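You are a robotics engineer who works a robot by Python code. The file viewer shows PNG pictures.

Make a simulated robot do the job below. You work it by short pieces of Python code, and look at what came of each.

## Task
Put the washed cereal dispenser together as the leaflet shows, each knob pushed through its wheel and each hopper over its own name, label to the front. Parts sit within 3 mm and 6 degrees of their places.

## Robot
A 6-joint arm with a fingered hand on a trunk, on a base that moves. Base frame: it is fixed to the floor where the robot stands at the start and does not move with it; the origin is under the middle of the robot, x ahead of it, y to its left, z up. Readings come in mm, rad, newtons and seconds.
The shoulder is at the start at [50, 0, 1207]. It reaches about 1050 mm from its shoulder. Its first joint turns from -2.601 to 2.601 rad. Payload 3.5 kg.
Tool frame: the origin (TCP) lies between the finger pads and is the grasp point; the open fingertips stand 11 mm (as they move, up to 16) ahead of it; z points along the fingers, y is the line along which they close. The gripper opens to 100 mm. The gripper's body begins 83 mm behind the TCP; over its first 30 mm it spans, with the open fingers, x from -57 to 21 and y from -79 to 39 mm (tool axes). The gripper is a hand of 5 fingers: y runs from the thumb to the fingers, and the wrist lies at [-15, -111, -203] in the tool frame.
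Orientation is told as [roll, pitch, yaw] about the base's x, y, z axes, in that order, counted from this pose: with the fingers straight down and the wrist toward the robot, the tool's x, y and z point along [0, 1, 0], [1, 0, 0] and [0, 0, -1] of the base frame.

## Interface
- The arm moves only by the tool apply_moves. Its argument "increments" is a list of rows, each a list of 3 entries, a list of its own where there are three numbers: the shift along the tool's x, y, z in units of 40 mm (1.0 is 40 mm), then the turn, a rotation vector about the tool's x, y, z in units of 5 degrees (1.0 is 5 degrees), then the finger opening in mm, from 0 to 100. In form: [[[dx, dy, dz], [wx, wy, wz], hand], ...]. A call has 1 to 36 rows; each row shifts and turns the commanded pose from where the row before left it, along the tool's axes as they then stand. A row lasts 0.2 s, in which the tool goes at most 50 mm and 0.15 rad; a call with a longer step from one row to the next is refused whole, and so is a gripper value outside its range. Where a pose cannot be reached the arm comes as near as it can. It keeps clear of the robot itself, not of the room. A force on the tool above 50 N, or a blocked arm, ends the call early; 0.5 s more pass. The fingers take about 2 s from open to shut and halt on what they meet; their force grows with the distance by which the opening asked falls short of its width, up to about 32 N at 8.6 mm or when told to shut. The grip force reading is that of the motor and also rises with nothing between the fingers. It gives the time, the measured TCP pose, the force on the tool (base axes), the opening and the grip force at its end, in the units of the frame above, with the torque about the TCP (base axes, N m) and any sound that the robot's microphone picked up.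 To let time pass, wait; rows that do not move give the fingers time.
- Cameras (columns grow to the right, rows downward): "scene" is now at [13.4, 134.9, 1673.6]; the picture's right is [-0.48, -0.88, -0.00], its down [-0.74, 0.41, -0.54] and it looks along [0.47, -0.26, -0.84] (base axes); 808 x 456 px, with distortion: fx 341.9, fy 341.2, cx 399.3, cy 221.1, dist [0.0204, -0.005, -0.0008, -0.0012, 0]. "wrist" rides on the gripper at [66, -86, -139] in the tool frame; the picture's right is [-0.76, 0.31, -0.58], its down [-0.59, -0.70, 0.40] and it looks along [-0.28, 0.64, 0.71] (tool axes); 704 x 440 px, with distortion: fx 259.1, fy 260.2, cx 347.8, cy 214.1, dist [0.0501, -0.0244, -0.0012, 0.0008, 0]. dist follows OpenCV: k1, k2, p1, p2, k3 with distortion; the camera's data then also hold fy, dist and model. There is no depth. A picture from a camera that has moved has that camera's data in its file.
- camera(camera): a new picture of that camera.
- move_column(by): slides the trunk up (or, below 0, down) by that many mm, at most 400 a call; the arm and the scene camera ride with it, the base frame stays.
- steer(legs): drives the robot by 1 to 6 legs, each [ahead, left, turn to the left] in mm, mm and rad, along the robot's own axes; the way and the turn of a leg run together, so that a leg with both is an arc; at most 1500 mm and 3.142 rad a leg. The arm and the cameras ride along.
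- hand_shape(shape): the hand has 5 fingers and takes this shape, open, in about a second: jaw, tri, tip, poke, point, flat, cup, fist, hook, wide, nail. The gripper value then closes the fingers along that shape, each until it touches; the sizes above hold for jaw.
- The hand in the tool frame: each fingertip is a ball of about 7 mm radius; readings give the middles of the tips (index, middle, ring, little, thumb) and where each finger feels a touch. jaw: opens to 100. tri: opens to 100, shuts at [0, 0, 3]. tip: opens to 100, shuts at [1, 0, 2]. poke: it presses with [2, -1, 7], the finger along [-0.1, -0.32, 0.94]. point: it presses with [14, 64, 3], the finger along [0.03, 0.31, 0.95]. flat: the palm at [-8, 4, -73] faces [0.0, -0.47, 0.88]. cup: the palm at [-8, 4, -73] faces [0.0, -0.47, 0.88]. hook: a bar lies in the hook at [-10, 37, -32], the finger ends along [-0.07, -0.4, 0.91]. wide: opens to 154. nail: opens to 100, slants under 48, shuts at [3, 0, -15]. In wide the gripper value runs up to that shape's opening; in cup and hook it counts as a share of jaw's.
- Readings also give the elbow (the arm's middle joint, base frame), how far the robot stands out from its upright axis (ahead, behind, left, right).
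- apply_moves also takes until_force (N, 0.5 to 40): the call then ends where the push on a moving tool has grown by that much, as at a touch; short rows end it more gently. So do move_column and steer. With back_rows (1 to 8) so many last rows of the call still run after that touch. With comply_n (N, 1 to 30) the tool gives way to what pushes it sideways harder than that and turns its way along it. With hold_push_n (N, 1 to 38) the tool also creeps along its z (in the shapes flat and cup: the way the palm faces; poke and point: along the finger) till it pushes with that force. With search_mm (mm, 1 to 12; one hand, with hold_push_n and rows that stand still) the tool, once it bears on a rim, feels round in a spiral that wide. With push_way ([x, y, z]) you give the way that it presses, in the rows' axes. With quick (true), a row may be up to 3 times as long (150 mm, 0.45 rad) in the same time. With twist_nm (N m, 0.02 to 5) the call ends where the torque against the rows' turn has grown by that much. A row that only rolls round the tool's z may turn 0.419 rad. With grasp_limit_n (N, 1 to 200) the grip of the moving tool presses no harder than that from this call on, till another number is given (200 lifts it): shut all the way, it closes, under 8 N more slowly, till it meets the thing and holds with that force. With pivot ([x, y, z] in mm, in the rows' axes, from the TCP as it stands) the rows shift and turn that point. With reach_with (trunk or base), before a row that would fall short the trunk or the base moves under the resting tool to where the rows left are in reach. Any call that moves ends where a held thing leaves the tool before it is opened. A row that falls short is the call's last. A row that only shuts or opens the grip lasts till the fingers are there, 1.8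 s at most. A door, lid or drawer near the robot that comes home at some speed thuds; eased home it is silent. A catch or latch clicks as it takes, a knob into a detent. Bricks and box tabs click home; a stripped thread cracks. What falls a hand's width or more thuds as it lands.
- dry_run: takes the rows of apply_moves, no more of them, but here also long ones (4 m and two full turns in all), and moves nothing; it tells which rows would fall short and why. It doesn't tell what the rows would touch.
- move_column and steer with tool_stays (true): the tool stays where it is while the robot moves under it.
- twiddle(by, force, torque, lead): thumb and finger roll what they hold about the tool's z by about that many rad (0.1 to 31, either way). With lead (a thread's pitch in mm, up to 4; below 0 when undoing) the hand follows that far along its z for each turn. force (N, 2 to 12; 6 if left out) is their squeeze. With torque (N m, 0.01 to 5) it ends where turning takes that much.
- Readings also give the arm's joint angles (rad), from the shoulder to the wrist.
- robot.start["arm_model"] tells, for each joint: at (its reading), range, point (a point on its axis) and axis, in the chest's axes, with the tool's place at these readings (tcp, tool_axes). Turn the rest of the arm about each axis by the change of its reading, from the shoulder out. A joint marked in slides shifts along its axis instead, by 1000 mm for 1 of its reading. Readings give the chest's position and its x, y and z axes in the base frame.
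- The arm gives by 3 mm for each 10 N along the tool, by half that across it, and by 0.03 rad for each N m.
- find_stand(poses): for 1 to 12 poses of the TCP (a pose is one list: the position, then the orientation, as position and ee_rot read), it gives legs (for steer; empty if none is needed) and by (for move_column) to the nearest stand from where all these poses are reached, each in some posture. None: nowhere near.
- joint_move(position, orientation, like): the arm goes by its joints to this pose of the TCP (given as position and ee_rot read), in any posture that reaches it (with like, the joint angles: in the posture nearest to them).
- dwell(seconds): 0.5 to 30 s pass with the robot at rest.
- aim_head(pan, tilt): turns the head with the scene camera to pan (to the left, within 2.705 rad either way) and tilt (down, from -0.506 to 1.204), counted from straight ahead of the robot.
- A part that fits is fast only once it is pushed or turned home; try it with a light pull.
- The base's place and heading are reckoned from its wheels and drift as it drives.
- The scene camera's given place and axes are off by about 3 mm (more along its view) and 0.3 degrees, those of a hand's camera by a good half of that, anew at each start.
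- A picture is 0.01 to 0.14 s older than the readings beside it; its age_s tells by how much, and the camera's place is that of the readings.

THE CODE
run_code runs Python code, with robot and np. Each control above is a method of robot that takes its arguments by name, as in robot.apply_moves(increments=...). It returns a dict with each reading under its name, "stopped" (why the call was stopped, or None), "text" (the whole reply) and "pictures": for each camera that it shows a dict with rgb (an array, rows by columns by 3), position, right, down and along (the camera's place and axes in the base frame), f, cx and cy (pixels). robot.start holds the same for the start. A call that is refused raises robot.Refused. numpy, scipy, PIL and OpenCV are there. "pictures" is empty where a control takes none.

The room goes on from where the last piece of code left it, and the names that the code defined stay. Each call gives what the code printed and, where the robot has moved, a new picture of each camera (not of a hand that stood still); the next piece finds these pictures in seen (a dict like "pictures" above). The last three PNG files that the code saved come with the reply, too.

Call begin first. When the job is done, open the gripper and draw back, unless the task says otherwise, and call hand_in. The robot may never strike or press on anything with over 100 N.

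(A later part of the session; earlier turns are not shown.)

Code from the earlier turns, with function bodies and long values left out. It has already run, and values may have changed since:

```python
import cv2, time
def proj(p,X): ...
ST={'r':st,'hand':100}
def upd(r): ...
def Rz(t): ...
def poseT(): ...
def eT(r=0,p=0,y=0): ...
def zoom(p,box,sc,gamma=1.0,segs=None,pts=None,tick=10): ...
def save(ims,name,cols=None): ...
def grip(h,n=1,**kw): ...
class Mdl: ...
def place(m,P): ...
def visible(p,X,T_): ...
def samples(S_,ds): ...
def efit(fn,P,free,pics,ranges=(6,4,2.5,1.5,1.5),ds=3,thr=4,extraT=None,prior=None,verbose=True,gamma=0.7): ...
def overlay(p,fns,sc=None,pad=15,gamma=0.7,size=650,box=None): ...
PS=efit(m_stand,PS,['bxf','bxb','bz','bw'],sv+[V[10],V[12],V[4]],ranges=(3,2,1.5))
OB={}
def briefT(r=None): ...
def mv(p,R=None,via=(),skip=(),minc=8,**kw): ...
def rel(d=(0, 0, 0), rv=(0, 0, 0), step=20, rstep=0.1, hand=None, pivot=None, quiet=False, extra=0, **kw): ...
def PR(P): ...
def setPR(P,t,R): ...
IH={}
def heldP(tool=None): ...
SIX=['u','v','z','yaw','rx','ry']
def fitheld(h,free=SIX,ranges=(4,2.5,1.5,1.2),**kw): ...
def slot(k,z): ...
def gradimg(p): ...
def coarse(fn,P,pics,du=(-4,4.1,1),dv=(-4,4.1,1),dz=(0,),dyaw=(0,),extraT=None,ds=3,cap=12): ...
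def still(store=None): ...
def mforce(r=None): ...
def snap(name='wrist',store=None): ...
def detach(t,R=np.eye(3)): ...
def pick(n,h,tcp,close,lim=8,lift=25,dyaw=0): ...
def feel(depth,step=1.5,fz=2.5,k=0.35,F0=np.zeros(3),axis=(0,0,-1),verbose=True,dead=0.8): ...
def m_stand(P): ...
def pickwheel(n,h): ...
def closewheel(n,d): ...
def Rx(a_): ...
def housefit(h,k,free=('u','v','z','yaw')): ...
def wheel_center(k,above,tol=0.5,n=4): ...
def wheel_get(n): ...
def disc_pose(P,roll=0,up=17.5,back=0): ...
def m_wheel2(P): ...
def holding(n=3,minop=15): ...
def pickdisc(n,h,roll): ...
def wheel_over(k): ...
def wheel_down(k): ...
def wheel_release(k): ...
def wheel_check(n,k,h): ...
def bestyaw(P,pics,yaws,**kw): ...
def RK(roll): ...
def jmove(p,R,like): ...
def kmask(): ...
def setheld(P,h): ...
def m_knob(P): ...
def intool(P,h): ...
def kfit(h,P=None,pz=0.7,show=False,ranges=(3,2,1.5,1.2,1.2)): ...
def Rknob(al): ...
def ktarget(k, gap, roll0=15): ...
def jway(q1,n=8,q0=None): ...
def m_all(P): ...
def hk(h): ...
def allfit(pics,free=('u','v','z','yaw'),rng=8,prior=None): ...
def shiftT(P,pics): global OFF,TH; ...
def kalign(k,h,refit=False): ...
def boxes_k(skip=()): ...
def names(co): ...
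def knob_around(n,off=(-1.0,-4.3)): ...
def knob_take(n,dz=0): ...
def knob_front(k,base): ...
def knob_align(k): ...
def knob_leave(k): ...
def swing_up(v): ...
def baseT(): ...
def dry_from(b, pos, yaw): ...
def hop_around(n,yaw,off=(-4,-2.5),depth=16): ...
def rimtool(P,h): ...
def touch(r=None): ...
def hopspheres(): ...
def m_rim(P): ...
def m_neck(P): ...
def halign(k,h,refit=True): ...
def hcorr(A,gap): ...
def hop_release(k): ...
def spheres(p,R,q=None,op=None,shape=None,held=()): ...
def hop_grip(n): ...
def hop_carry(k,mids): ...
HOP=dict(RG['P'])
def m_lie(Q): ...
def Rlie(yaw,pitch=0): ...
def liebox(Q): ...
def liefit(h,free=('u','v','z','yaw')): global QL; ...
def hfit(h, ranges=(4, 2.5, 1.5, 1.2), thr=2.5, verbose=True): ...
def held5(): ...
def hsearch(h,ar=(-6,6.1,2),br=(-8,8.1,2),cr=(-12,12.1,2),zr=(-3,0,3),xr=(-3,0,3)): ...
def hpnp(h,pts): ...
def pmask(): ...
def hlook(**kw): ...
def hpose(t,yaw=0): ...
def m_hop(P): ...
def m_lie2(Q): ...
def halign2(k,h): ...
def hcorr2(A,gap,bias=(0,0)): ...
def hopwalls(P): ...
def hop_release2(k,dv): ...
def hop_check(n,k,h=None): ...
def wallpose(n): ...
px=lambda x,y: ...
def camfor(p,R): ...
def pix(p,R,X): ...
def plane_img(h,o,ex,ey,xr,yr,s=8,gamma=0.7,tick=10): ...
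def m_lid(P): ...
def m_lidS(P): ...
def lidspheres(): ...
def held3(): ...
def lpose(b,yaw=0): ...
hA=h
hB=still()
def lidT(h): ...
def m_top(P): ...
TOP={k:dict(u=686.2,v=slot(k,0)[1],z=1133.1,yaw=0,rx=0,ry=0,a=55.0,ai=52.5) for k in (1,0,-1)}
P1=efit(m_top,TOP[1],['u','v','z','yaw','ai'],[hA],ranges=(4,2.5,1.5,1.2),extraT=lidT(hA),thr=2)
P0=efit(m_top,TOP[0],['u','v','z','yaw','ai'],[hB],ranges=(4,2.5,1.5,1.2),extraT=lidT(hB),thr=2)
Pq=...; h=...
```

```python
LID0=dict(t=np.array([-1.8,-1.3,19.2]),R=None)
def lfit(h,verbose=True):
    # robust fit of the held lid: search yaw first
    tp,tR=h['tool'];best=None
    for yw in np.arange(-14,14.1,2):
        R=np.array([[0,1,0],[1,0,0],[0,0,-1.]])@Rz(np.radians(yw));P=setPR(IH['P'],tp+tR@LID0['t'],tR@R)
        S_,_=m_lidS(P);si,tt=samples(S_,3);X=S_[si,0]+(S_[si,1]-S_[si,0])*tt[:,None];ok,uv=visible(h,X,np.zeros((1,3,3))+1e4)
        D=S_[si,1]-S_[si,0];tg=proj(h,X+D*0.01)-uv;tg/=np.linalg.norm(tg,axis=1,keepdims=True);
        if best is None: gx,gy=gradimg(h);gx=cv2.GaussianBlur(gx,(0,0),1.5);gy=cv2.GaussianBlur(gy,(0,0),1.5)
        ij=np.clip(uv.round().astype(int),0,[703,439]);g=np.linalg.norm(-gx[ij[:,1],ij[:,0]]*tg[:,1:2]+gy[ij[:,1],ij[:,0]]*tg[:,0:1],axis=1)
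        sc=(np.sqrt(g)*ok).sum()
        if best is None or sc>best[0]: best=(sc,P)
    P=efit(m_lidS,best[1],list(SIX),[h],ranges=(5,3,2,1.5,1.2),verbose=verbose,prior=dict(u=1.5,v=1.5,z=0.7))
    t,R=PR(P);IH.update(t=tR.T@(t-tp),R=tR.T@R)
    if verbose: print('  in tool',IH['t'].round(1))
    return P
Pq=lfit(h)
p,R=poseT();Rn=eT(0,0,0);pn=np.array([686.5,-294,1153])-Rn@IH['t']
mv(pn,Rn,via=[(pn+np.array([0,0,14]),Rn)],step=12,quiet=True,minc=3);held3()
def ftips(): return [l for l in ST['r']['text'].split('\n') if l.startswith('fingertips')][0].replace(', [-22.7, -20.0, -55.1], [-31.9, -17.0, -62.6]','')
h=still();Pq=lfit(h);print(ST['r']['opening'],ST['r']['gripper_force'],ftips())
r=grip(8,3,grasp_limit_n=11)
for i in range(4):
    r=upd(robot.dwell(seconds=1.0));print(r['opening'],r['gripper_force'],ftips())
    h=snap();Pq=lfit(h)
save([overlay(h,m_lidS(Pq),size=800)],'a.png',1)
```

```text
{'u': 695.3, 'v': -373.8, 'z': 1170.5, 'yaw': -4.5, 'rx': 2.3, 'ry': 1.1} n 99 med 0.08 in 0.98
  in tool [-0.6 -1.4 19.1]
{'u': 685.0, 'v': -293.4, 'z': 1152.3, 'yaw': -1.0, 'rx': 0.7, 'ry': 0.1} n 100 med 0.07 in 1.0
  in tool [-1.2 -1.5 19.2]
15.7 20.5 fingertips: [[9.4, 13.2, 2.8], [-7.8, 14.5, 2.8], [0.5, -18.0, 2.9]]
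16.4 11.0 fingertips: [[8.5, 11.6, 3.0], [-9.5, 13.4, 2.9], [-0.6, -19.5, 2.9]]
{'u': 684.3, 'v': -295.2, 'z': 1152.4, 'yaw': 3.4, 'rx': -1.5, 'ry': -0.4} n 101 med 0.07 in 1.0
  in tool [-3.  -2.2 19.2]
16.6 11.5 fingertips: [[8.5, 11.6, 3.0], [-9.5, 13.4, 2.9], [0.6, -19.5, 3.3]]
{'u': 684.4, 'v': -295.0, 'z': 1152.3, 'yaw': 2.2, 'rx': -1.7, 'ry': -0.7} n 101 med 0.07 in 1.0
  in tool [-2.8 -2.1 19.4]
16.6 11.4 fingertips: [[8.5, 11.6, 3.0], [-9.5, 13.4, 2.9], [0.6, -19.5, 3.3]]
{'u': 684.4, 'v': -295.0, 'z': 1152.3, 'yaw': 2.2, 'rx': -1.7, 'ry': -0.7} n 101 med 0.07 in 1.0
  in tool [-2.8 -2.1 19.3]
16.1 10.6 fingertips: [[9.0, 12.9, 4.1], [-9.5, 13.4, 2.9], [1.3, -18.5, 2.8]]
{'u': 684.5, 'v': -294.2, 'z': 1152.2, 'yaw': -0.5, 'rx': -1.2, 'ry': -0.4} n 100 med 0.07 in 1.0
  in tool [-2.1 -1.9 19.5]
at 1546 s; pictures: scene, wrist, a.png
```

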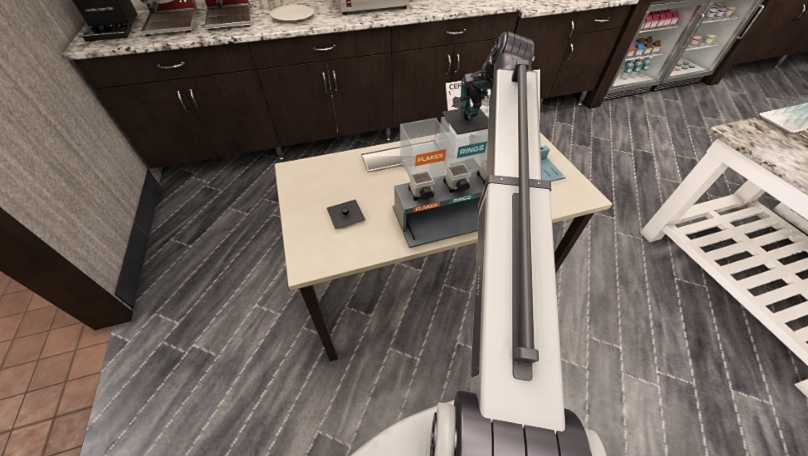

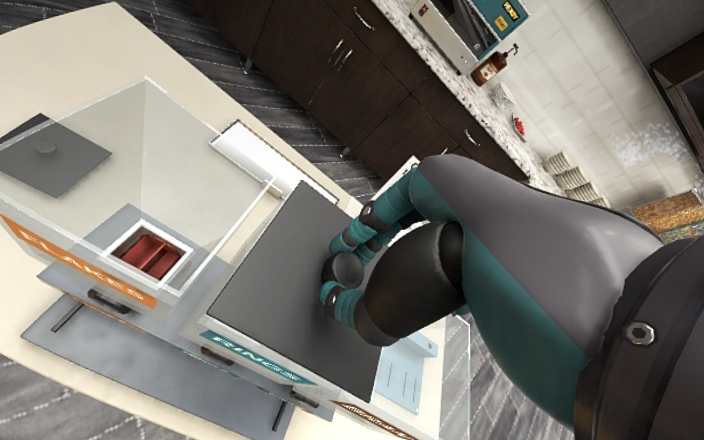

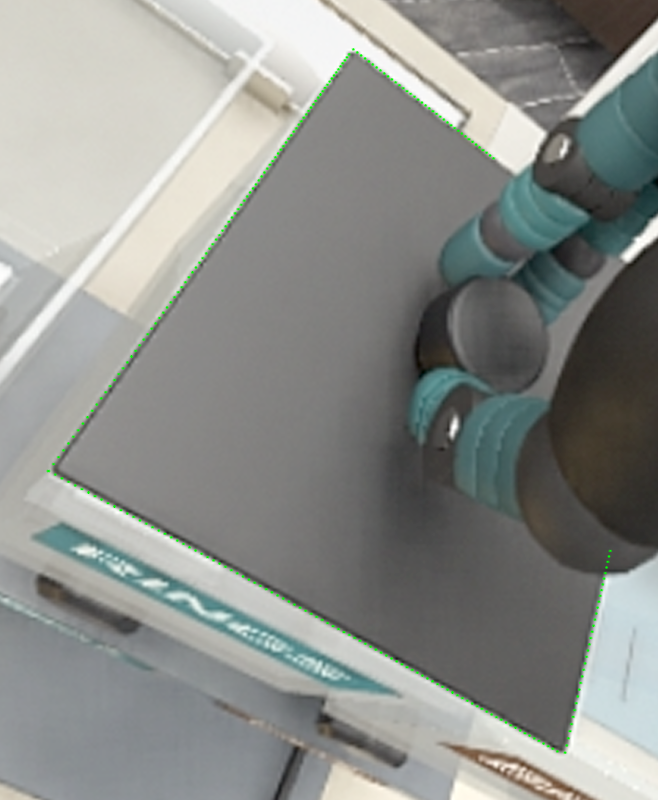

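```python
r=grip(13.5,3,grasp_limit_n=200);print(r['opening'],r['gripper_force'],touch())
for i in range(5):
    r=upd(robot.dwell(seconds=1.0));print(r['opening'],r['gripper_force'],ftips())
    h=snap();Pq=lfit(h)
```

```text
16.1 10.5 touch: [[5.6, 8.7, 3.4], [-6.4, 10.1, 3.6], -, -, [0.1, -13.5, 3.7]]
16.1 10.5 fingertips: [[8.7, 13.3, 2.8], [-8.1, 13.4, 3.8], [1.3, -18.5, 2.8]]
{'u': 684.5, 'v': -294.3, 'z': 1152.2, 'yaw': 0.9, 'rx': -0.7, 'ry': -0.0} n 101 med 0.06 in 1.0
  in tool [-2.1 -2.  19.4]
16.1 10.5 fingertips: [[8.7, 13.3, 2.8], [-8.1, 13.4, 3.8], [1.3, -18.5, 2.8]]
{'u': 684.5, 'v': -294.3, 'z': 1152.2, 'yaw': 0.9, 'rx': -0.7, 'ry': -0.0} n 101 med 0.07 in 1.0
  in tool [-2.1 -2.  19.4]
16.4 10.6 fingertips: [[9.1, 13.5, 3.7], [-8.1, 15.5, 2.5], [1.3, -18.5, 2.8]]
{'u': 684.7, 'v': -294.2, 'z': 1152.1, 'yaw': 1.0, 'rx': -0.8, 'ry': 0.2} n 101 med 0.07 in 1.0
  in tool [-2.  -1.8 19.5]
16.5 10.5 fingertips: [[9.1, 13.5, 3.7], [-8.1, 15.5, 2.5], [2.0, -17.7, 3.4]]
{'u': 684.7, 'v': -294.2, 'z': 1152.1, 'yaw': 1.0, 'rx': -0.8, 'ry': 0.2} n 101 med 0.07 in 1.0
  in tool [-2.  -1.8 19.5]
16.5 11.0 fingertips: [[9.1, 13.5, 3.7], [-8.1, 15.5, 2.5], [2.0, -17.7, 3.4]]
{'u': 684.7, 'v': -294.2, 'z': 1152.1, 'yaw': 1.0, 'rx': -0.8, 'ry': 0.2} n 101 med 0.08 in 1.0
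  in tool [-2.  -1.8 19.5]
at 1552 s; pictures: scene, wrist
```

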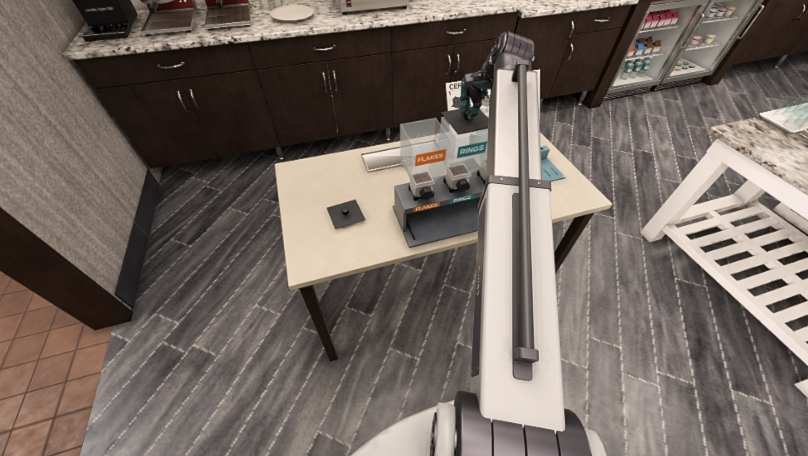

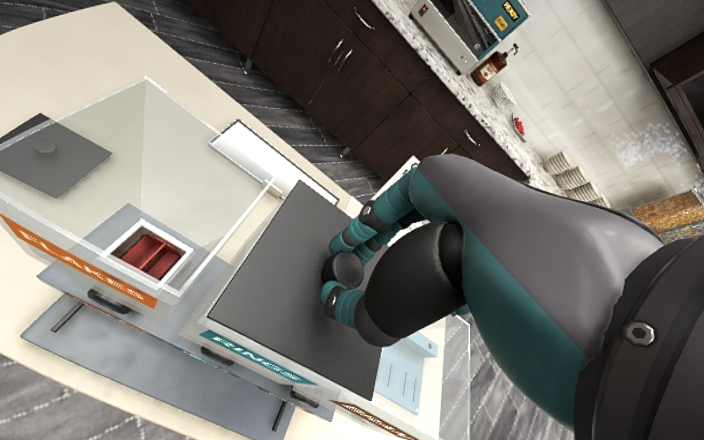

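```python
def m_hopT(P):
    # hopper with its rim's inner edge, posed by the rim's centre
    t,R=PR(P);Q=setPR(dict(HOP),t-R@np.array([0,0,HOP['H']]),R);S1,T1=m_hop(Q);m=Mdl();m.loop(m.rect(-52.5,52.5,-52.5,52.5,0));m.cap([(0,0,-50),(0.1,0,-50),(0,0.1,-50)])
    S2,T2=place(m,P);keep=(S1[:,:,2].min(1)>t[2]-135)
    return np.vstack([S1[keep],S2]),T2
def topfit(h,k,P=None,free=('u','v','z','yaw'),**kw):
    return efit(m_hopT,P or TOP[k],list(free),[h],ranges=(3,2,1.5,1.2),extraT=lidT(h) if IH else None,thr=2,**kw)
Pq_B=None
sv=dict(IH);lfit(hB,False)
b0=topfit(hB,0);b1=topfit(hB,1);bm=topfit(hB,-1)
lfit(hA,False);a1=topfit(hA,1);a0=topfit(hA,0)
Pq=lfit(h);c1=topfit(h,1);c0=topfit(h,0)
save([overlay(h,[m_hopT(c1),m_hopT(c0),m_lidS(Pq)],size=1300,gamma=1.3)],'a.png',1)
```

```text
{'u': 686.6, 'v': -294.2, 'z': 1133.2, 'yaw': 0.6} n 424 med 0.23 in 0.87
{'u': 686.1, 'v': -169.4, 'z': 1135.0, 'yaw': 0.1} n 228 med 0.19 in 0.85
{'u': 687.1, 'v': -419.9, 'z': 1133.1, 'yaw': -0.0} n 304 med 0.21 in 0.85
{'u': 686.1, 'v': -168.4, 'z': 1132.3, 'yaw': 0.0} n 362 med 0.29 in 0.71
{'u': 686.7, 'v': -294.0, 'z': 1135.2, 'yaw': 0.6} n 301 med 0.14 in 0.98
{'u': 684.7, 'v': -294.2, 'z': 1152.1, 'yaw': 1.0, 'rx': -0.8, 'ry': 0.2} n 101 med 0.08 in 1.0
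  in tool [-2.  -1.8 19.5]
{'u': 687.2, 'v': -167.9, 'z': 1133.8, 'yaw': -0.1} n 466 med 0.2 in 0.88
{'u': 685.5, 'v': -293.1, 'z': 1135.3, 'yaw': 0.6} n 254 med 0.1 in 0.97
at 1552 s; pictures: a.png
```

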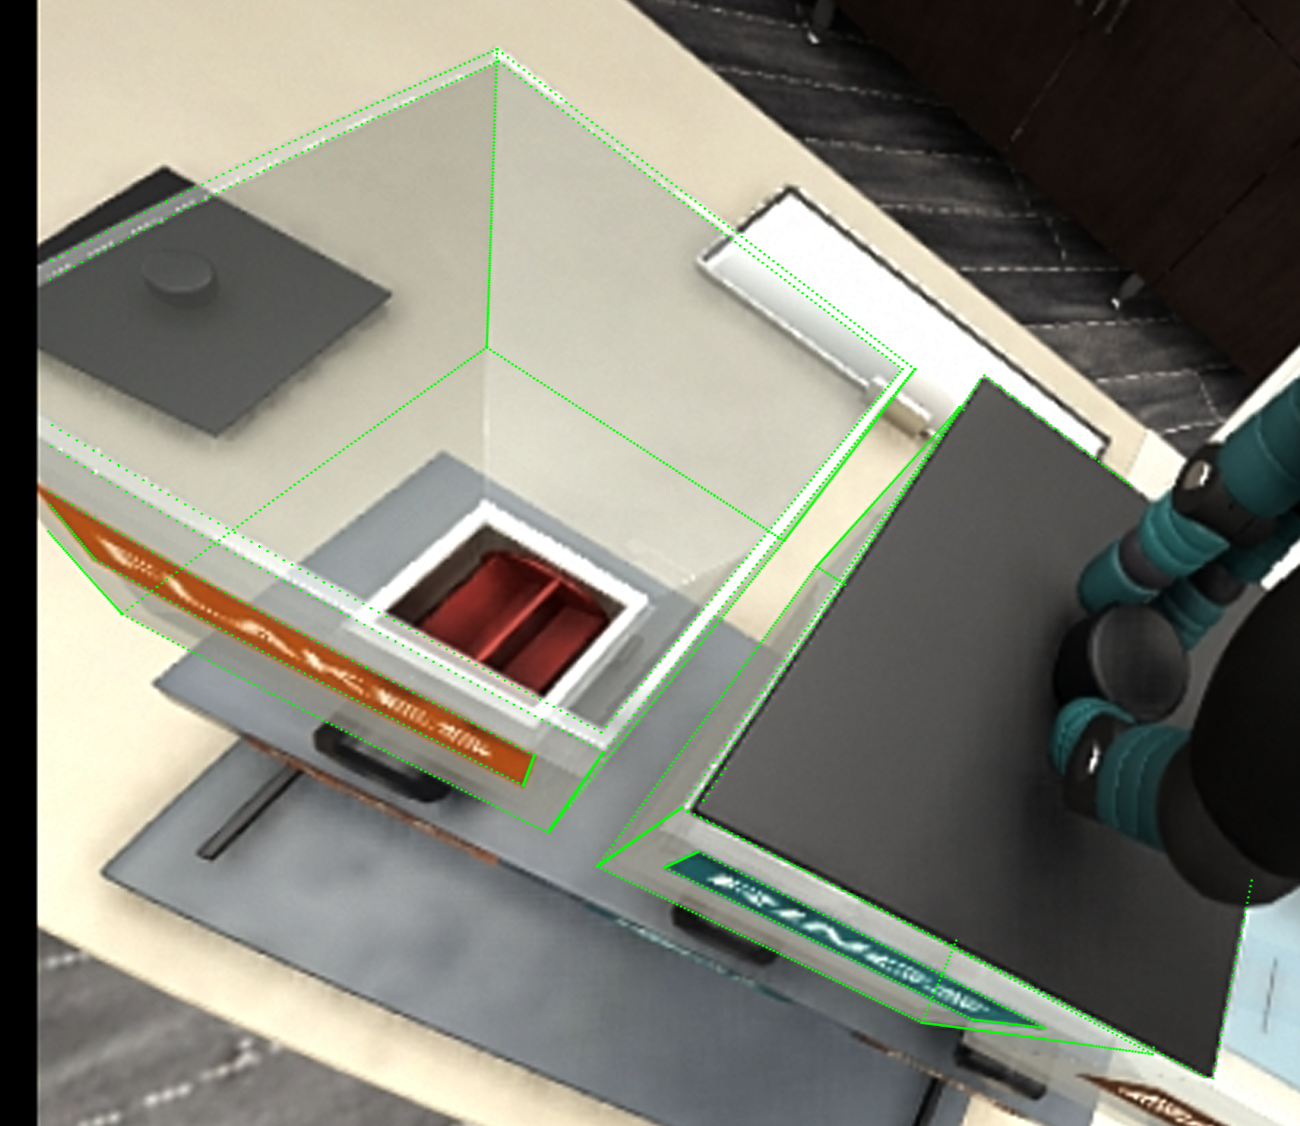

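```python
TOP[0]['yaw']=0.6
for k in TOP: TOP[k]['z']=1133.4
def lalign(k,h,nb=None):
    Pq=lfit(h,False);c=topfit(h,k,free=('u','v','yaw'))
    if nb is not None:
        n_=topfit(h,nb,free=('u','v','yaw'))
    d=PR(c)[0]+np.array([0,0,2.5])-PR(Pq)[0];dy=c['yaw']-Pq['yaw']
    print('to go',d.round(1),'yaw',round(dy,1),'tilt',round(Pq['rx'],1),round(Pq['ry'],1),'in tool',IH['t'].round(1))
    return dict(d=d,dy=dy,P=Pq,Q=c,im=overlay(h,[m_hopT(c),m_lidS(Pq)],size=1000,gamma=1.2))
A=lalign(0,h,1)
hcorr2(A,10.5,bias=(0.3,0));held5 if False else None
h=still();A=lalign(0,h,1);print(touch(),mforce().round(2));save([A['im']],'a.png',1)
```

```text
{'u': 685.7, 'v': -293.2, 'yaw': 0.6} n 252 med 0.13 in 0.97
{'u': 687.2, 'v': -167.8, 'yaw': -0.0} n 466 med 0.21 in 0.85
to go [  1.1   1.  -16.2] yaw -0.4 tilt -0.8 0.2 in tool [-2.  -1.8 19.5]
{'u': 686.5, 'v': -294.0, 'yaw': 0.6} n 267 med 0.14 in 0.95
{'u': 685.7, 'v': -168.4, 'yaw': 0.1} n 336 med 0.33 in 0.75
to go [ -0.8  -0.3 -10.8] yaw 0.1 tilt -0.2 0.6 in tool [-1.9 -1.8 19.4]
touch: [[6.4, 9.4, 4.1], [-6.0, 11.6, 4.4], -, -, [-1.1, -13.5, 3.0]] [-0.18  0.19 -0.56]
at 1553 s; pictures: scene, wrist, a.png
```

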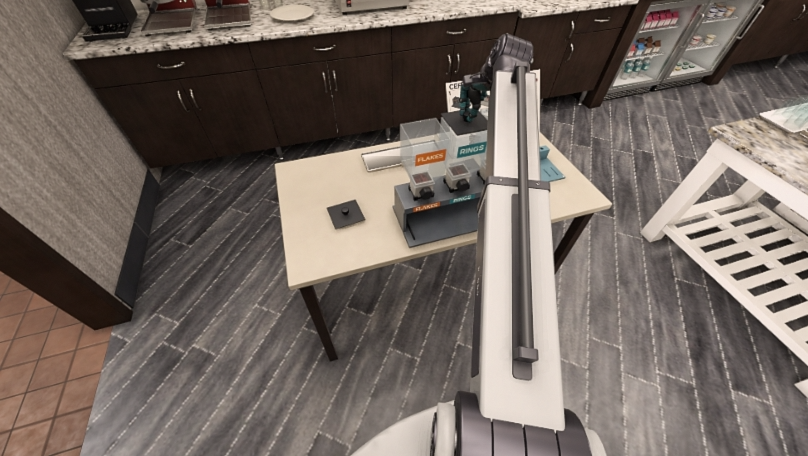

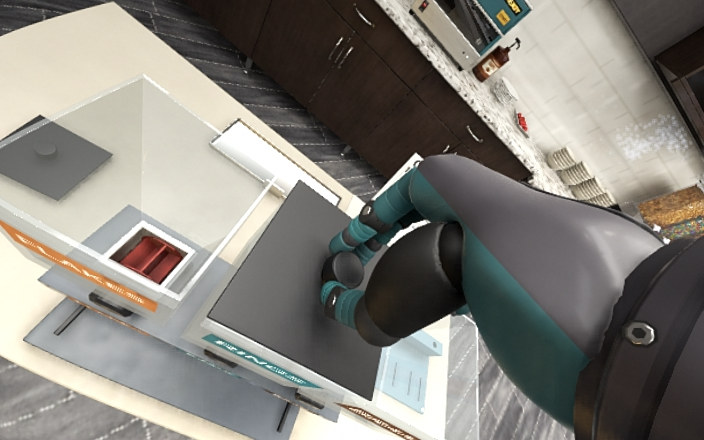

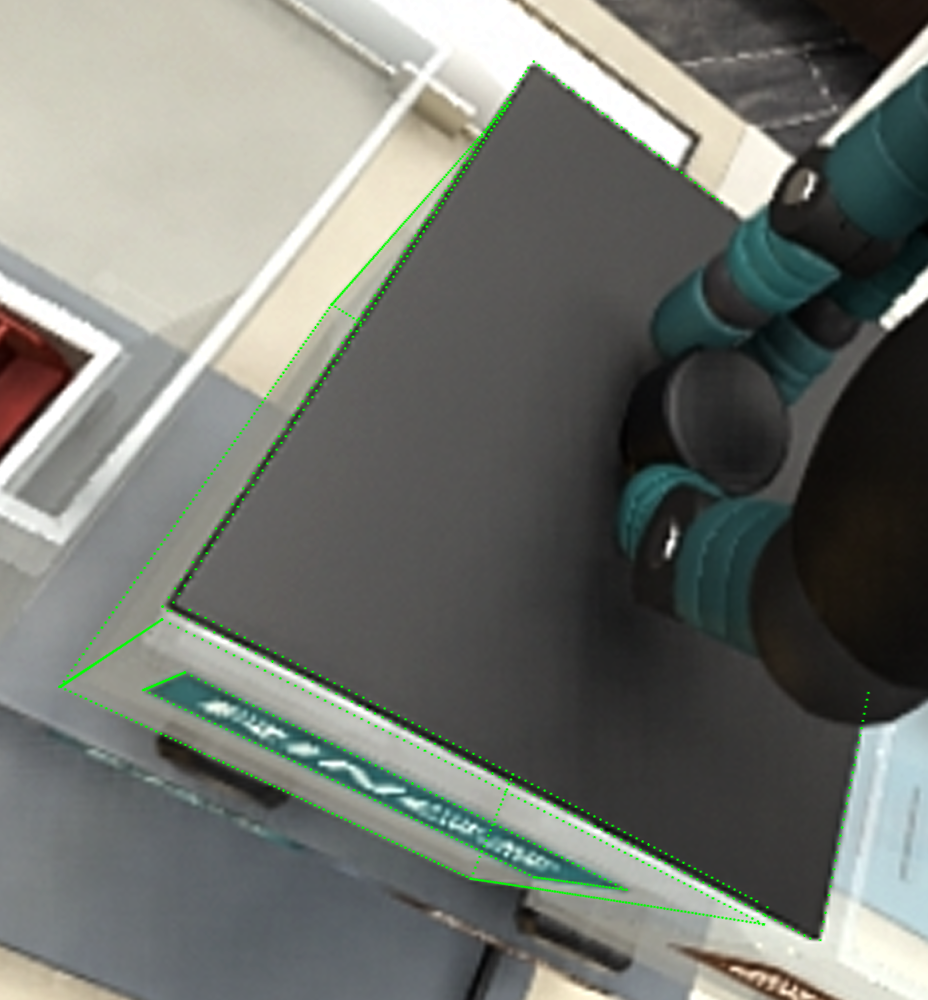

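```python
rel((-0.4,-0.1,-2),quiet=True,extra=2)
print(feel(6,step=1,fz=1.0,F0=np.array([0,0,-0.6]),dead=0.7))
h=still();A=lalign(0,h)
print(feel(6,step=0.7,fz=1.2,F0=np.array([0,0,-0.6]),dead=0.7))
h=still();A=lalign(0,h);print(touch(),mforce().round(2));save([A['im']],'a.png',1)
```

```text
1 [ 688.2 -291.2 1162.6] F [-0.   0.  -0.1] Tq [-0.01 -0.   -0.01] op 16.5 
2 [ 689.7 -292.9 1161. ] F [0.  0.2 0.1] Tq [-0.02 -0.    0.  ] op 16.5 
3 [ 689.7 -292.9 1161.1] F [-0.1 -0.1  0.5] Tq [ 0.01 -0.02 -0.02] op 14.7 
4 [ 689.1 -291.1 1159.8] F [ 0.1 -0.4  0.2] Tq [ 0.01 -0.02 -0.03] op 16.4 
5 [ 689.1 -291.1 1159.8] F [-0.1  0.  -0.2] Tq [-0.02 -0.01 -0.05] op 16.8 
6 [ 688.1 -292.2 1157.8] F [-0.1 -0.1  0.1] Tq [-0.03  0.03  0.01] op 19.1 
(6, True)
{'u': 686.6, 'v': -293.2, 'yaw': 0.3} n 237 med 0.11 in 0.97
to go [-0.   0.2 -2.7] yaw -0.6 tilt -0.3 0.9 in tool [-2.5 -1.7 19.5]
0.7 [ 688.7 -291.7 1157. ] F [-0.5 -0.2  0.7] Tq [ 0.    0.   -0.01] op 15.9 
1.4 [ 689.1 -292.2 1157. ] F [-0.2  0.1  0.4] Tq [-0.01 -0.03  0.03] op 15.5 
2.1 [ 688.6 -292.1 1156.9] F [0.3 0.3 2.5] Tq [-0.01  0.03 -0.01] op 16.0 
(2.0999999999999996, False)
{'u': 686.6, 'v': -294.6, 'yaw': 1.0} n 215 med 0.23 in 0.85
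to go [-2.7 -0.3 -1.4] yaw 0.1 tilt -0.3 -0.3 in tool [-3.  -1.6 19.5]
touch: [[5.0, 8.8, 3.7], [-6.8, 10.9, 3.6], -, -, [-1.0, -13.8, 2.6]] [0.29 0.62 2.43]
at 1567 s; pictures: scene, wrist, a.png
```

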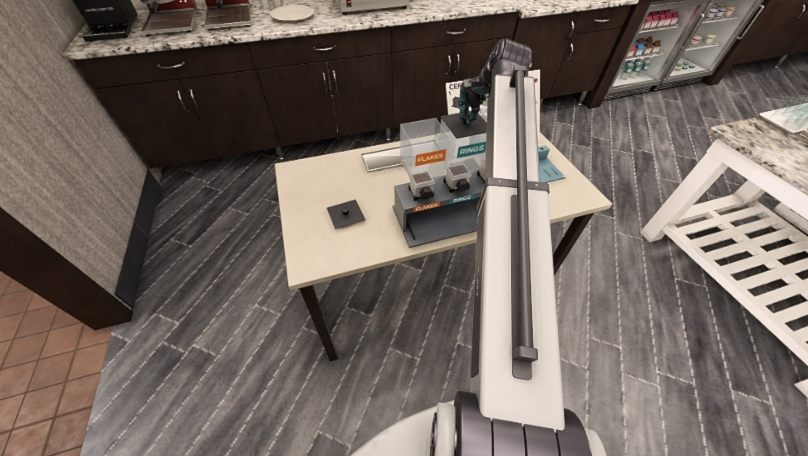

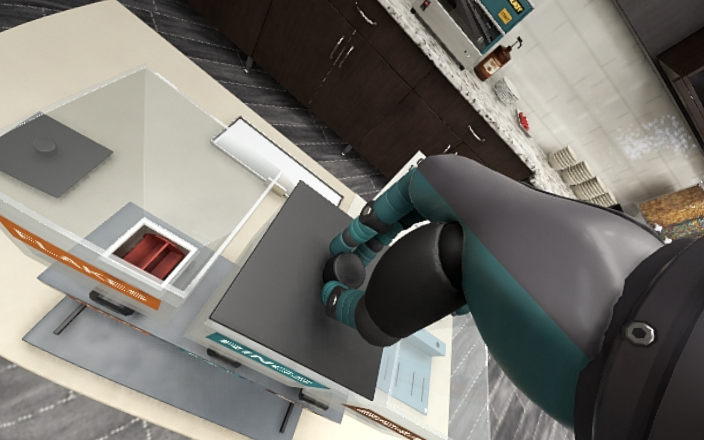

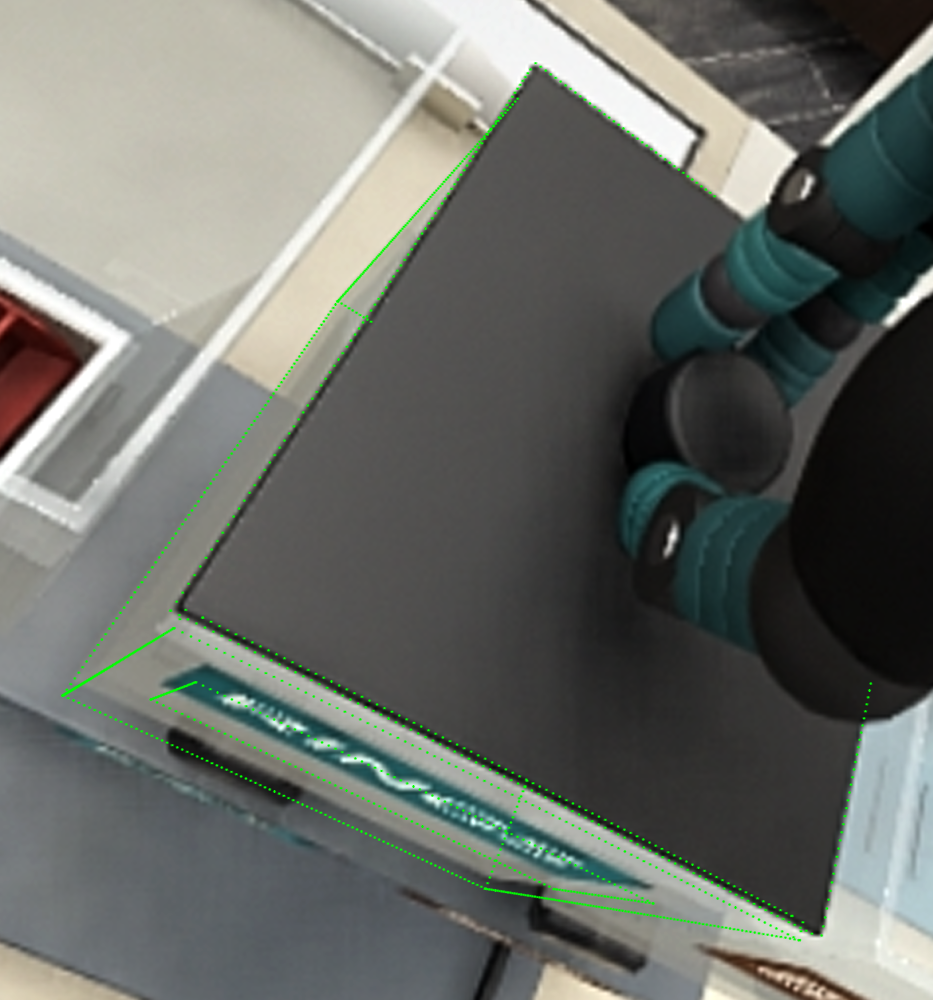

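```python
Pa=efit(m_all,coarse(m_all,PS,[h],(-6,6.1,1),(-6,6.1,1)),['u','v','z','yaw'],[h],ranges=(2.5,1.5,1.2),extraT=lidT(h))
c1=efit(m_hopT,coarse(m_hopT,TOP[1],[h],(-6,6.1,1),(-6,6.1,1)),['u','v','yaw'],[h],ranges=(2,1.5,1.2),extraT=lidT(h),thr=2)
P0=coarse(m_hopT,TOP[0],[h],(-7,7.1,0.7),(-7,7.1,0.7),extraT=lidT(h));print(P0['u'],P0['v'])
c0=efit(m_hopT,P0,['u','v','yaw'],[h],ranges=(2,1.5,1.2),extraT=lidT(h),thr=2)
c0b=efit(m_hopT,c0,['u','v','yaw','rx','ry'],[h],ranges=(2,1.5,1.2),extraT=lidT(h),thr=2)
Pq=lfit(h)
save([overlay(h,[m_hopT(c1),m_hopT(c0b),m_lidS(Pq),m_stand(Pa)],size=1400,gamma=1.2)],'a.png',1)
```

```text
{'u': 689.1, 'v': -294.7, 'z': 899.3, 'yaw': 0.0} n 593 med 0.41 in 0.61
{'u': 690.2, 'v': -168.9, 'yaw': 0.1} n 453 med 0.3 in 0.86
689.0 -294.9116306343383
{'u': 689.1, 'v': -294.6, 'yaw': 0.7} n 237 med 0.13 in 0.97
{'u': 688.9, 'v': -294.8, 'yaw': 0.6, 'rx': 0.1, 'ry': -0.2} n 237 med 0.1 in 0.98
{'u': 689.2, 'v': -294.3, 'z': 1137.3, 'yaw': 0.9, 'rx': -0.3, 'ry': -0.3} n 100 med 0.06 in 1.0
  in tool [-3.  -1.6 19.5]
at 1567 s; pictures: a.png
```

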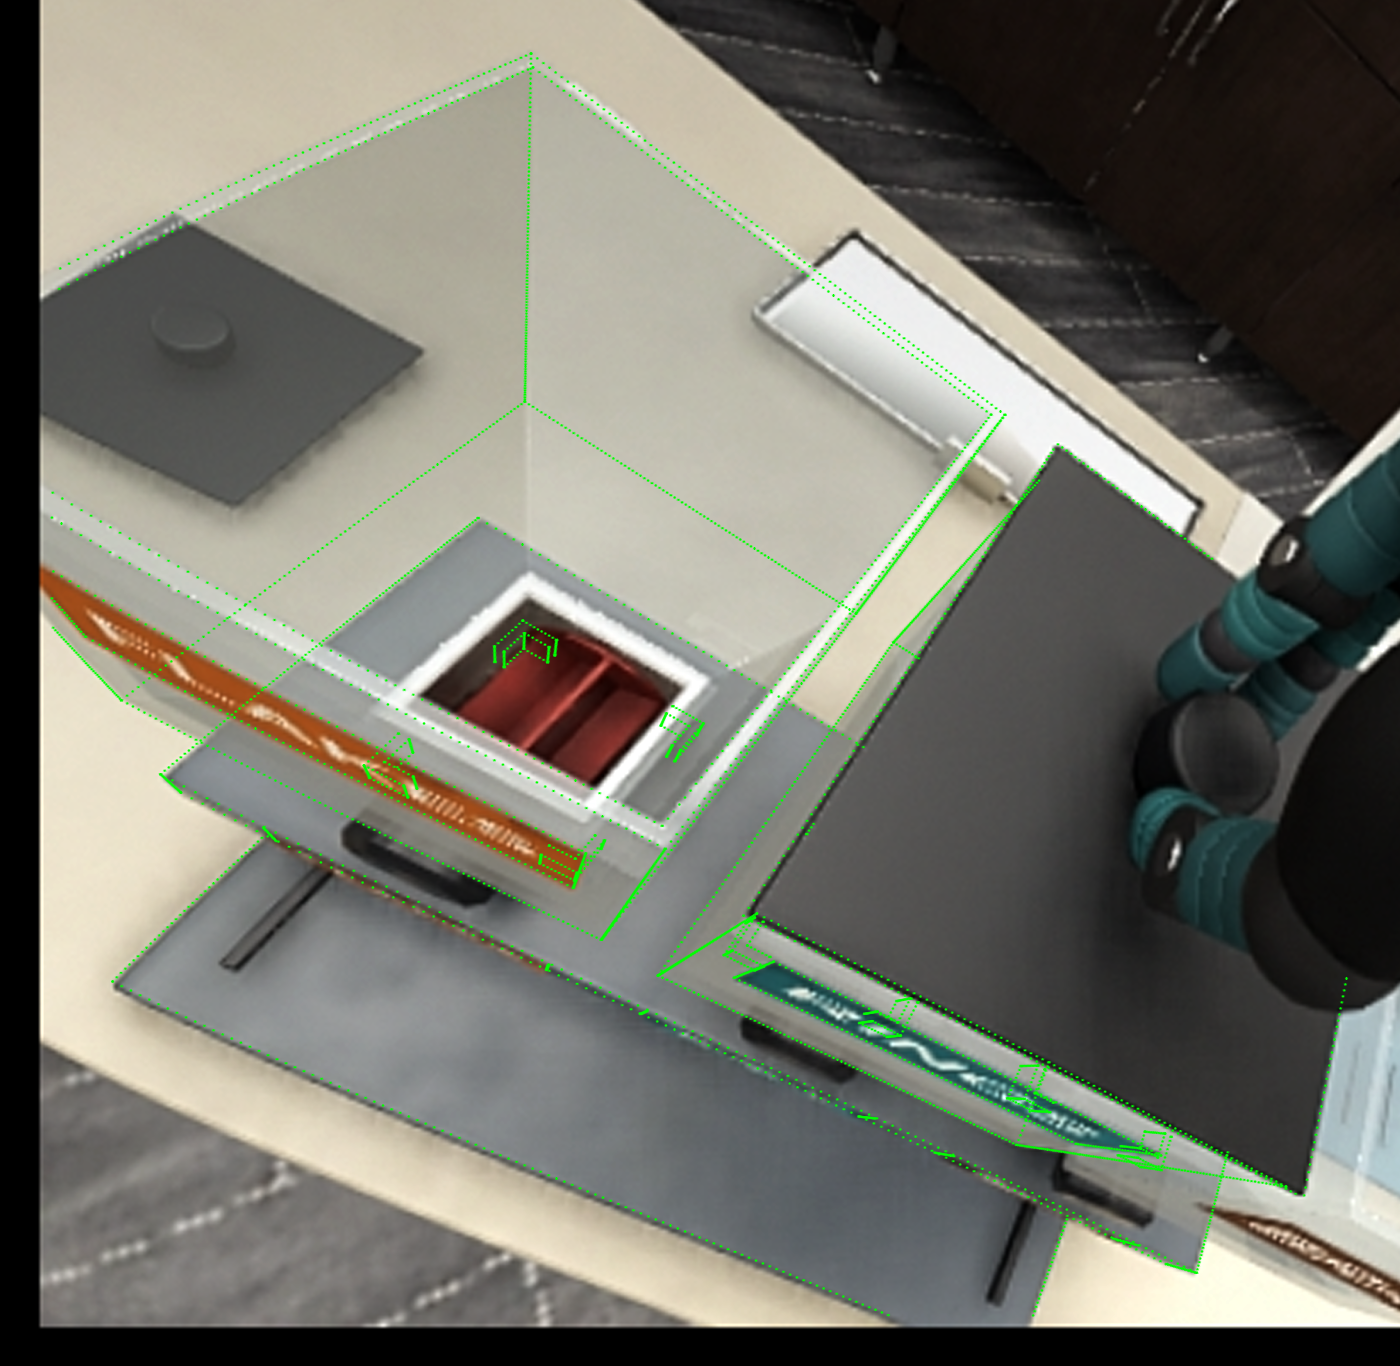

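```python
def topfit(h,k,P=None,free=('u','v','z','yaw'),**kw):
    ex=lidT(h) if IH and IH['n'].startswith('lid') else None
    P=coarse(m_hopT,P or TOP[k],[h],(-5,5.1,0.7),(-5,5.1,0.7),extraT=ex)
    return efit(m_hopT,P,list(free),[h],ranges=(2,1.5,1.2),extraT=ex,thr=2,**kw)
def lid_release(k):
    for op in (17,21,26,34,42): r=grip(op,3);print(op,r['opening'],touch(),mforce().round(1))
    ST['held']=();n=IH['n'];IH['f']=m_lid;detach(np.array([686.2,slot(k,0)[1],1136.5]))
    for d in ((0,0,5),(0,0,12),(0,0,25)):
        r=rel(d,step=6,until_force=1.5,quiet=True,extra=2);print(touch(),mforce().round(1),r['stopped'])
        if r['stopped']: raise RuntimeError('touch')
    return lid_check(n,k)
def lid_check(n,k,h=None):
    h=h or still();P=dict(OB[n][1],a=56.3);P=coarse(m_lidS,P,[h],(-6,6.1,0.7),(-6,6.1,0.7));P=efit(m_lidS,P,list(SIX),[h],ranges=(3,2,1.5,1.2))
    m=Mdl();a_=58;m.cap([(-a_,-a_,-1),(a_,-a_,-1),(a_,a_,-1),(-a_,a_,-1)]);m.S.append(((0,0,0),(0,0,1)));ex=place(m,P)[1]
    c=coarse(m_hopT,TOP[k],[h],(-5,5.1,0.7),(-5,5.1,0.7),extraT=ex);c=efit(m_hopT,c,['u','v','z','yaw'],[h],ranges=(2,1.5,1.2),extraT=ex,thr=2,prior=dict(z=0.3))
    print(n,'vs hopper',(PR(P)[0]-PR(c)[0]-np.array([0,0,2.5])).round(1),'yaw',round(P['yaw']-c['yaw'],1))
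    save([overlay(h,[m_lidS(P),m_hopT(c)],size=900)],'a.png',1);return h
h=lid_release(0)
```

```text
17 17.1 touch: [[6.8, 9.9, 3.9], [-7.0, 11.8, 4.3], -, -, [-0.2, -11.3, 3.7]] [0.1 0.3 1.8]
21 19.7 touch: [[4.5, 10.6, 3.9], -, -, -, [-1.1, -13.3, 3.7]] [0.  0.1 1.2]
26 26.0 no touch [0.  0.1 0.1]
34 32.7 no touch [ 0.1  0.  -0. ]
42 40.0 no touch [ 0.1 -0.1 -0.1]
no touch [-0.   0.3  0.3] None
no touch [0.3 0.1 0.3] None
no touch [-0.3 -0.2  0.2] None
{'u': 688.2, 'v': -294.3, 'z': 1137.5, 'yaw': 1.0, 'rx': 0.4, 'ry': 0.3} n 121 med 0.06 in 1.0
{'u': 688.0, 'v': -294.5, 'z': 1133.4, 'yaw': 0.6} n 228 med 0.13 in 0.98
lid1 vs hopper [0.3 0.2 1.5] yaw 0.3
at 1577 s; pictures: scene, wrist, a.png
```

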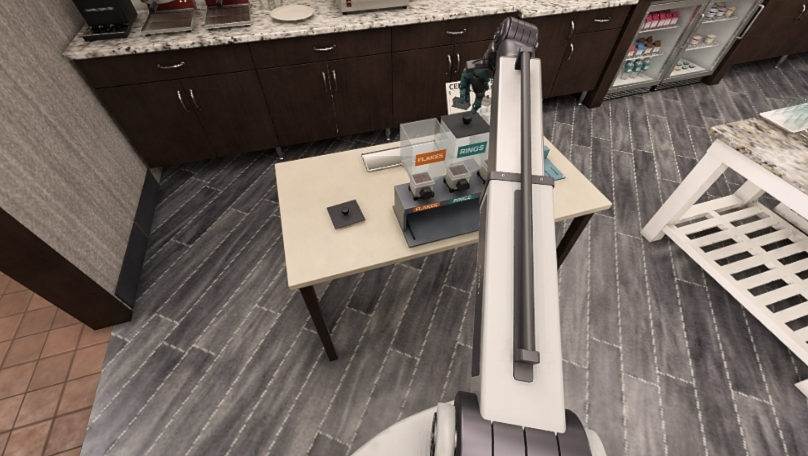

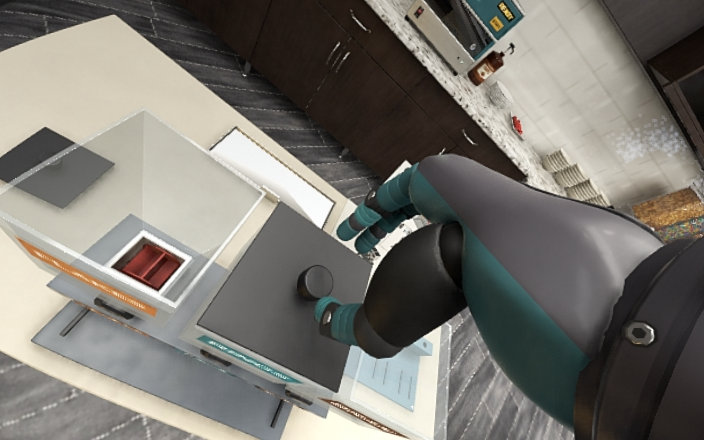

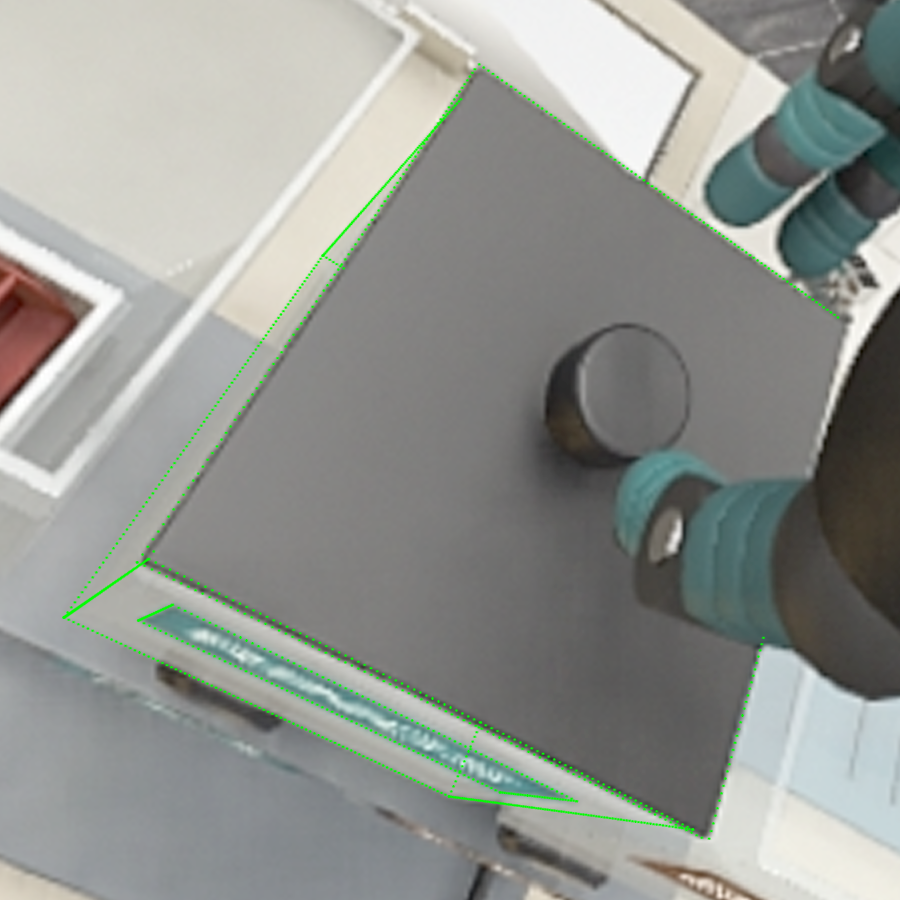

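```python
def lid_pick(n,via=(),dyaw=0):
    P=OB[n][1];grip(48,3)
    mv((P['u']+3,P['v'],P['z']+50),eT(0,0,P['yaw']+dyaw),via=via,quiet=True,minc=10);h=still();briefT()
    Q=dict(P,a=56.3,z=768.9);Q=coarse(m_lidS,Q,[h],(-8,8.1,0.8),(-8,8.1,0.8),dyaw=(-2,0,2));Q=efit(m_lidS,Q,['u','v','z','yaw'],[h],ranges=(3,2,1.5,1.2));OB[n]=(m_lidS,Q)
    save([overlay(h,m_lidS(Q),size=600)],'b.png',1)
    return h
def lid_take(n,h):
    t,R=PR(OB[n][1]);tp,tR=h['tool'];tcp=t+np.array([0,0,19.0])+tR@np.array([1.0,1.8,0])
    h=pick(n,h,tcp,13,lim=200,lift=14);print(touch());Pq=lfit(h);ST['held']=lidspheres();save([overlay(h,m_lidS(Pq),size=700)],'a.png',1);return h
def held3():
    r=ST['r'];t=touch(r)
    if t.count('[')-1<3 or r['gripper_force']<7 or r['stopped']: briefT();raise RuntimeError('hold? %s'%t)
h=lid_pick('lid2',via=[((690,-290,1215),eT(0,0,0)),((720,60,1215),eT(0,0,3)),((780,78,950),eT(0,0,5))])
```

```text
T [793.8  78.3 821.5] rpy [-0.1 -0.3  5.6] F [0.1 0.9 0.9] Tq [-0.02 -0.01  0.01] op 46.4 gf 0.0 q [-0.07  1.32  0.    0.28  0.02 -0.67 -0.04] 
    mean force: [0.0, -0.29, -0.36]
{'u': 791.6, 'v': 77.7, 'z': 768.9, 'yaw': 6.1} n 121 med 0.06 in 1.0
at 1583 s; pictures: scene, wrist, b.png
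```

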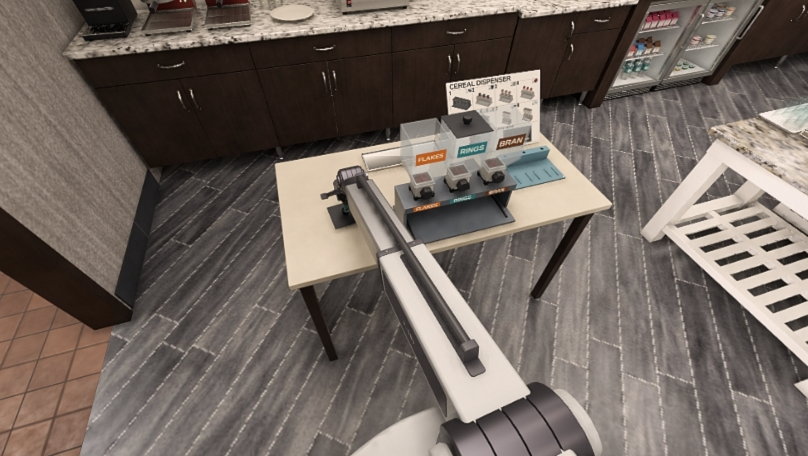

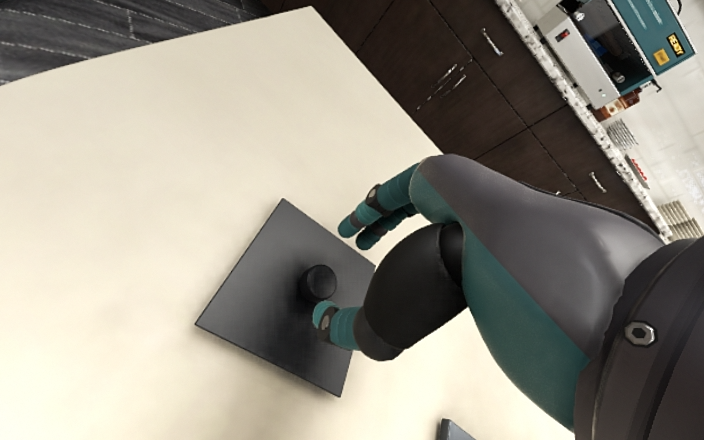

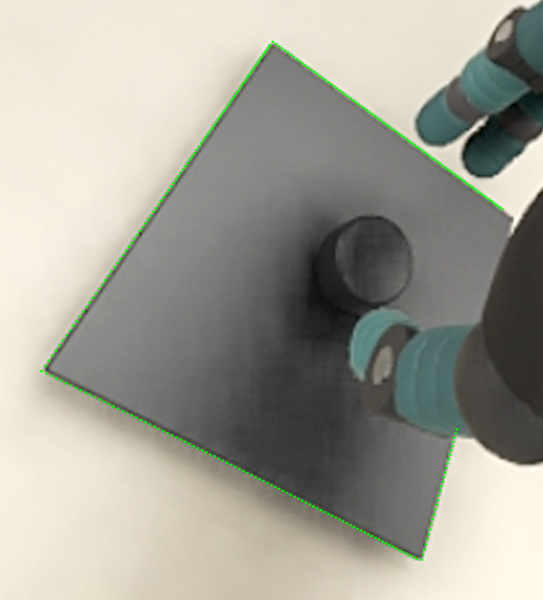

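```python
h=lid_take('lid2',h)
for i in range(2):
    r=upd(robot.dwell(seconds=1.0));print(r['opening'],r['gripper_force'],touch());Pq=lfit(snap())
```

```text
tool [792.9  77.2 786.3]
T [793.4  78.  786.9] rpy [-0.1 -0.3  5.6] F [0.3 0.4 1.6] Tq [-0.01  0.03  0.05] op 15.9 gf 6.0 q [-0.07  1.28  0.    0.29  0.03 -0.63 -0.04] 
    mean force: [0.0, 0.02, -0.08]
    touch: [[6.2, 10.5, 3.6], [-7.0, 11.3, 4.2], -, -, [-1.2, -13.6, 3.1]]
T [793.4  78.6 799.9] rpy [-0.2 -0.4  5.5] F [ 0.3 -0.4 -0.6] Tq [0.01 0.02 0.04] op 17.6 gf 16.2 q [-0.07  1.3   0.    0.28  0.03 -0.65 -0.04] 
    touch: [[7.5, 11.0, 4.2], [-6.3, 11.8, 3.2], -, -, [-1.2, -12.1, 3.0]]
touch: [[6.6, 11.0, 4.0], [-7.6, 11.9, 3.8], -, -, [-0.6, -12.0, 3.1]]
{'u': 794.5, 'v': 76.7, 'z': 782.4, 'yaw': 8.2, 'rx': -0.7, 'ry': 0.8} n 101 med 0.08 in 1.0
  in tool [-1.8 -0.4 17.7]
17.0 13.9 touch: [[5.6, 11.0, 4.5], [-5.8, 11.3, 3.6], -, -, [-1.3, -11.8, 3.1]]
{'u': 794.1, 'v': 76.5, 'z': 782.1, 'yaw': 7.5, 'rx': -0.6, 'ry': 0.3} n 101 med 0.07 in 0.99
  in tool [-2.  -0.9 18. ]
15.0 14.6 touch: [[7.4, 11.5, 4.3], [-7.1, 12.2, 4.1], -, -, [-1.6, -12.0, 3.3]]
{'u': 794.4, 'v': 76.8, 'z': 782.1, 'yaw': 8.1, 'rx': 0.0, 'ry': 0.9} n 101 med 0.08 in 1.0
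  in tool [-1.7 -0.5 18. ]
at 1592 s; pictures: scene, wrist, a.png
```

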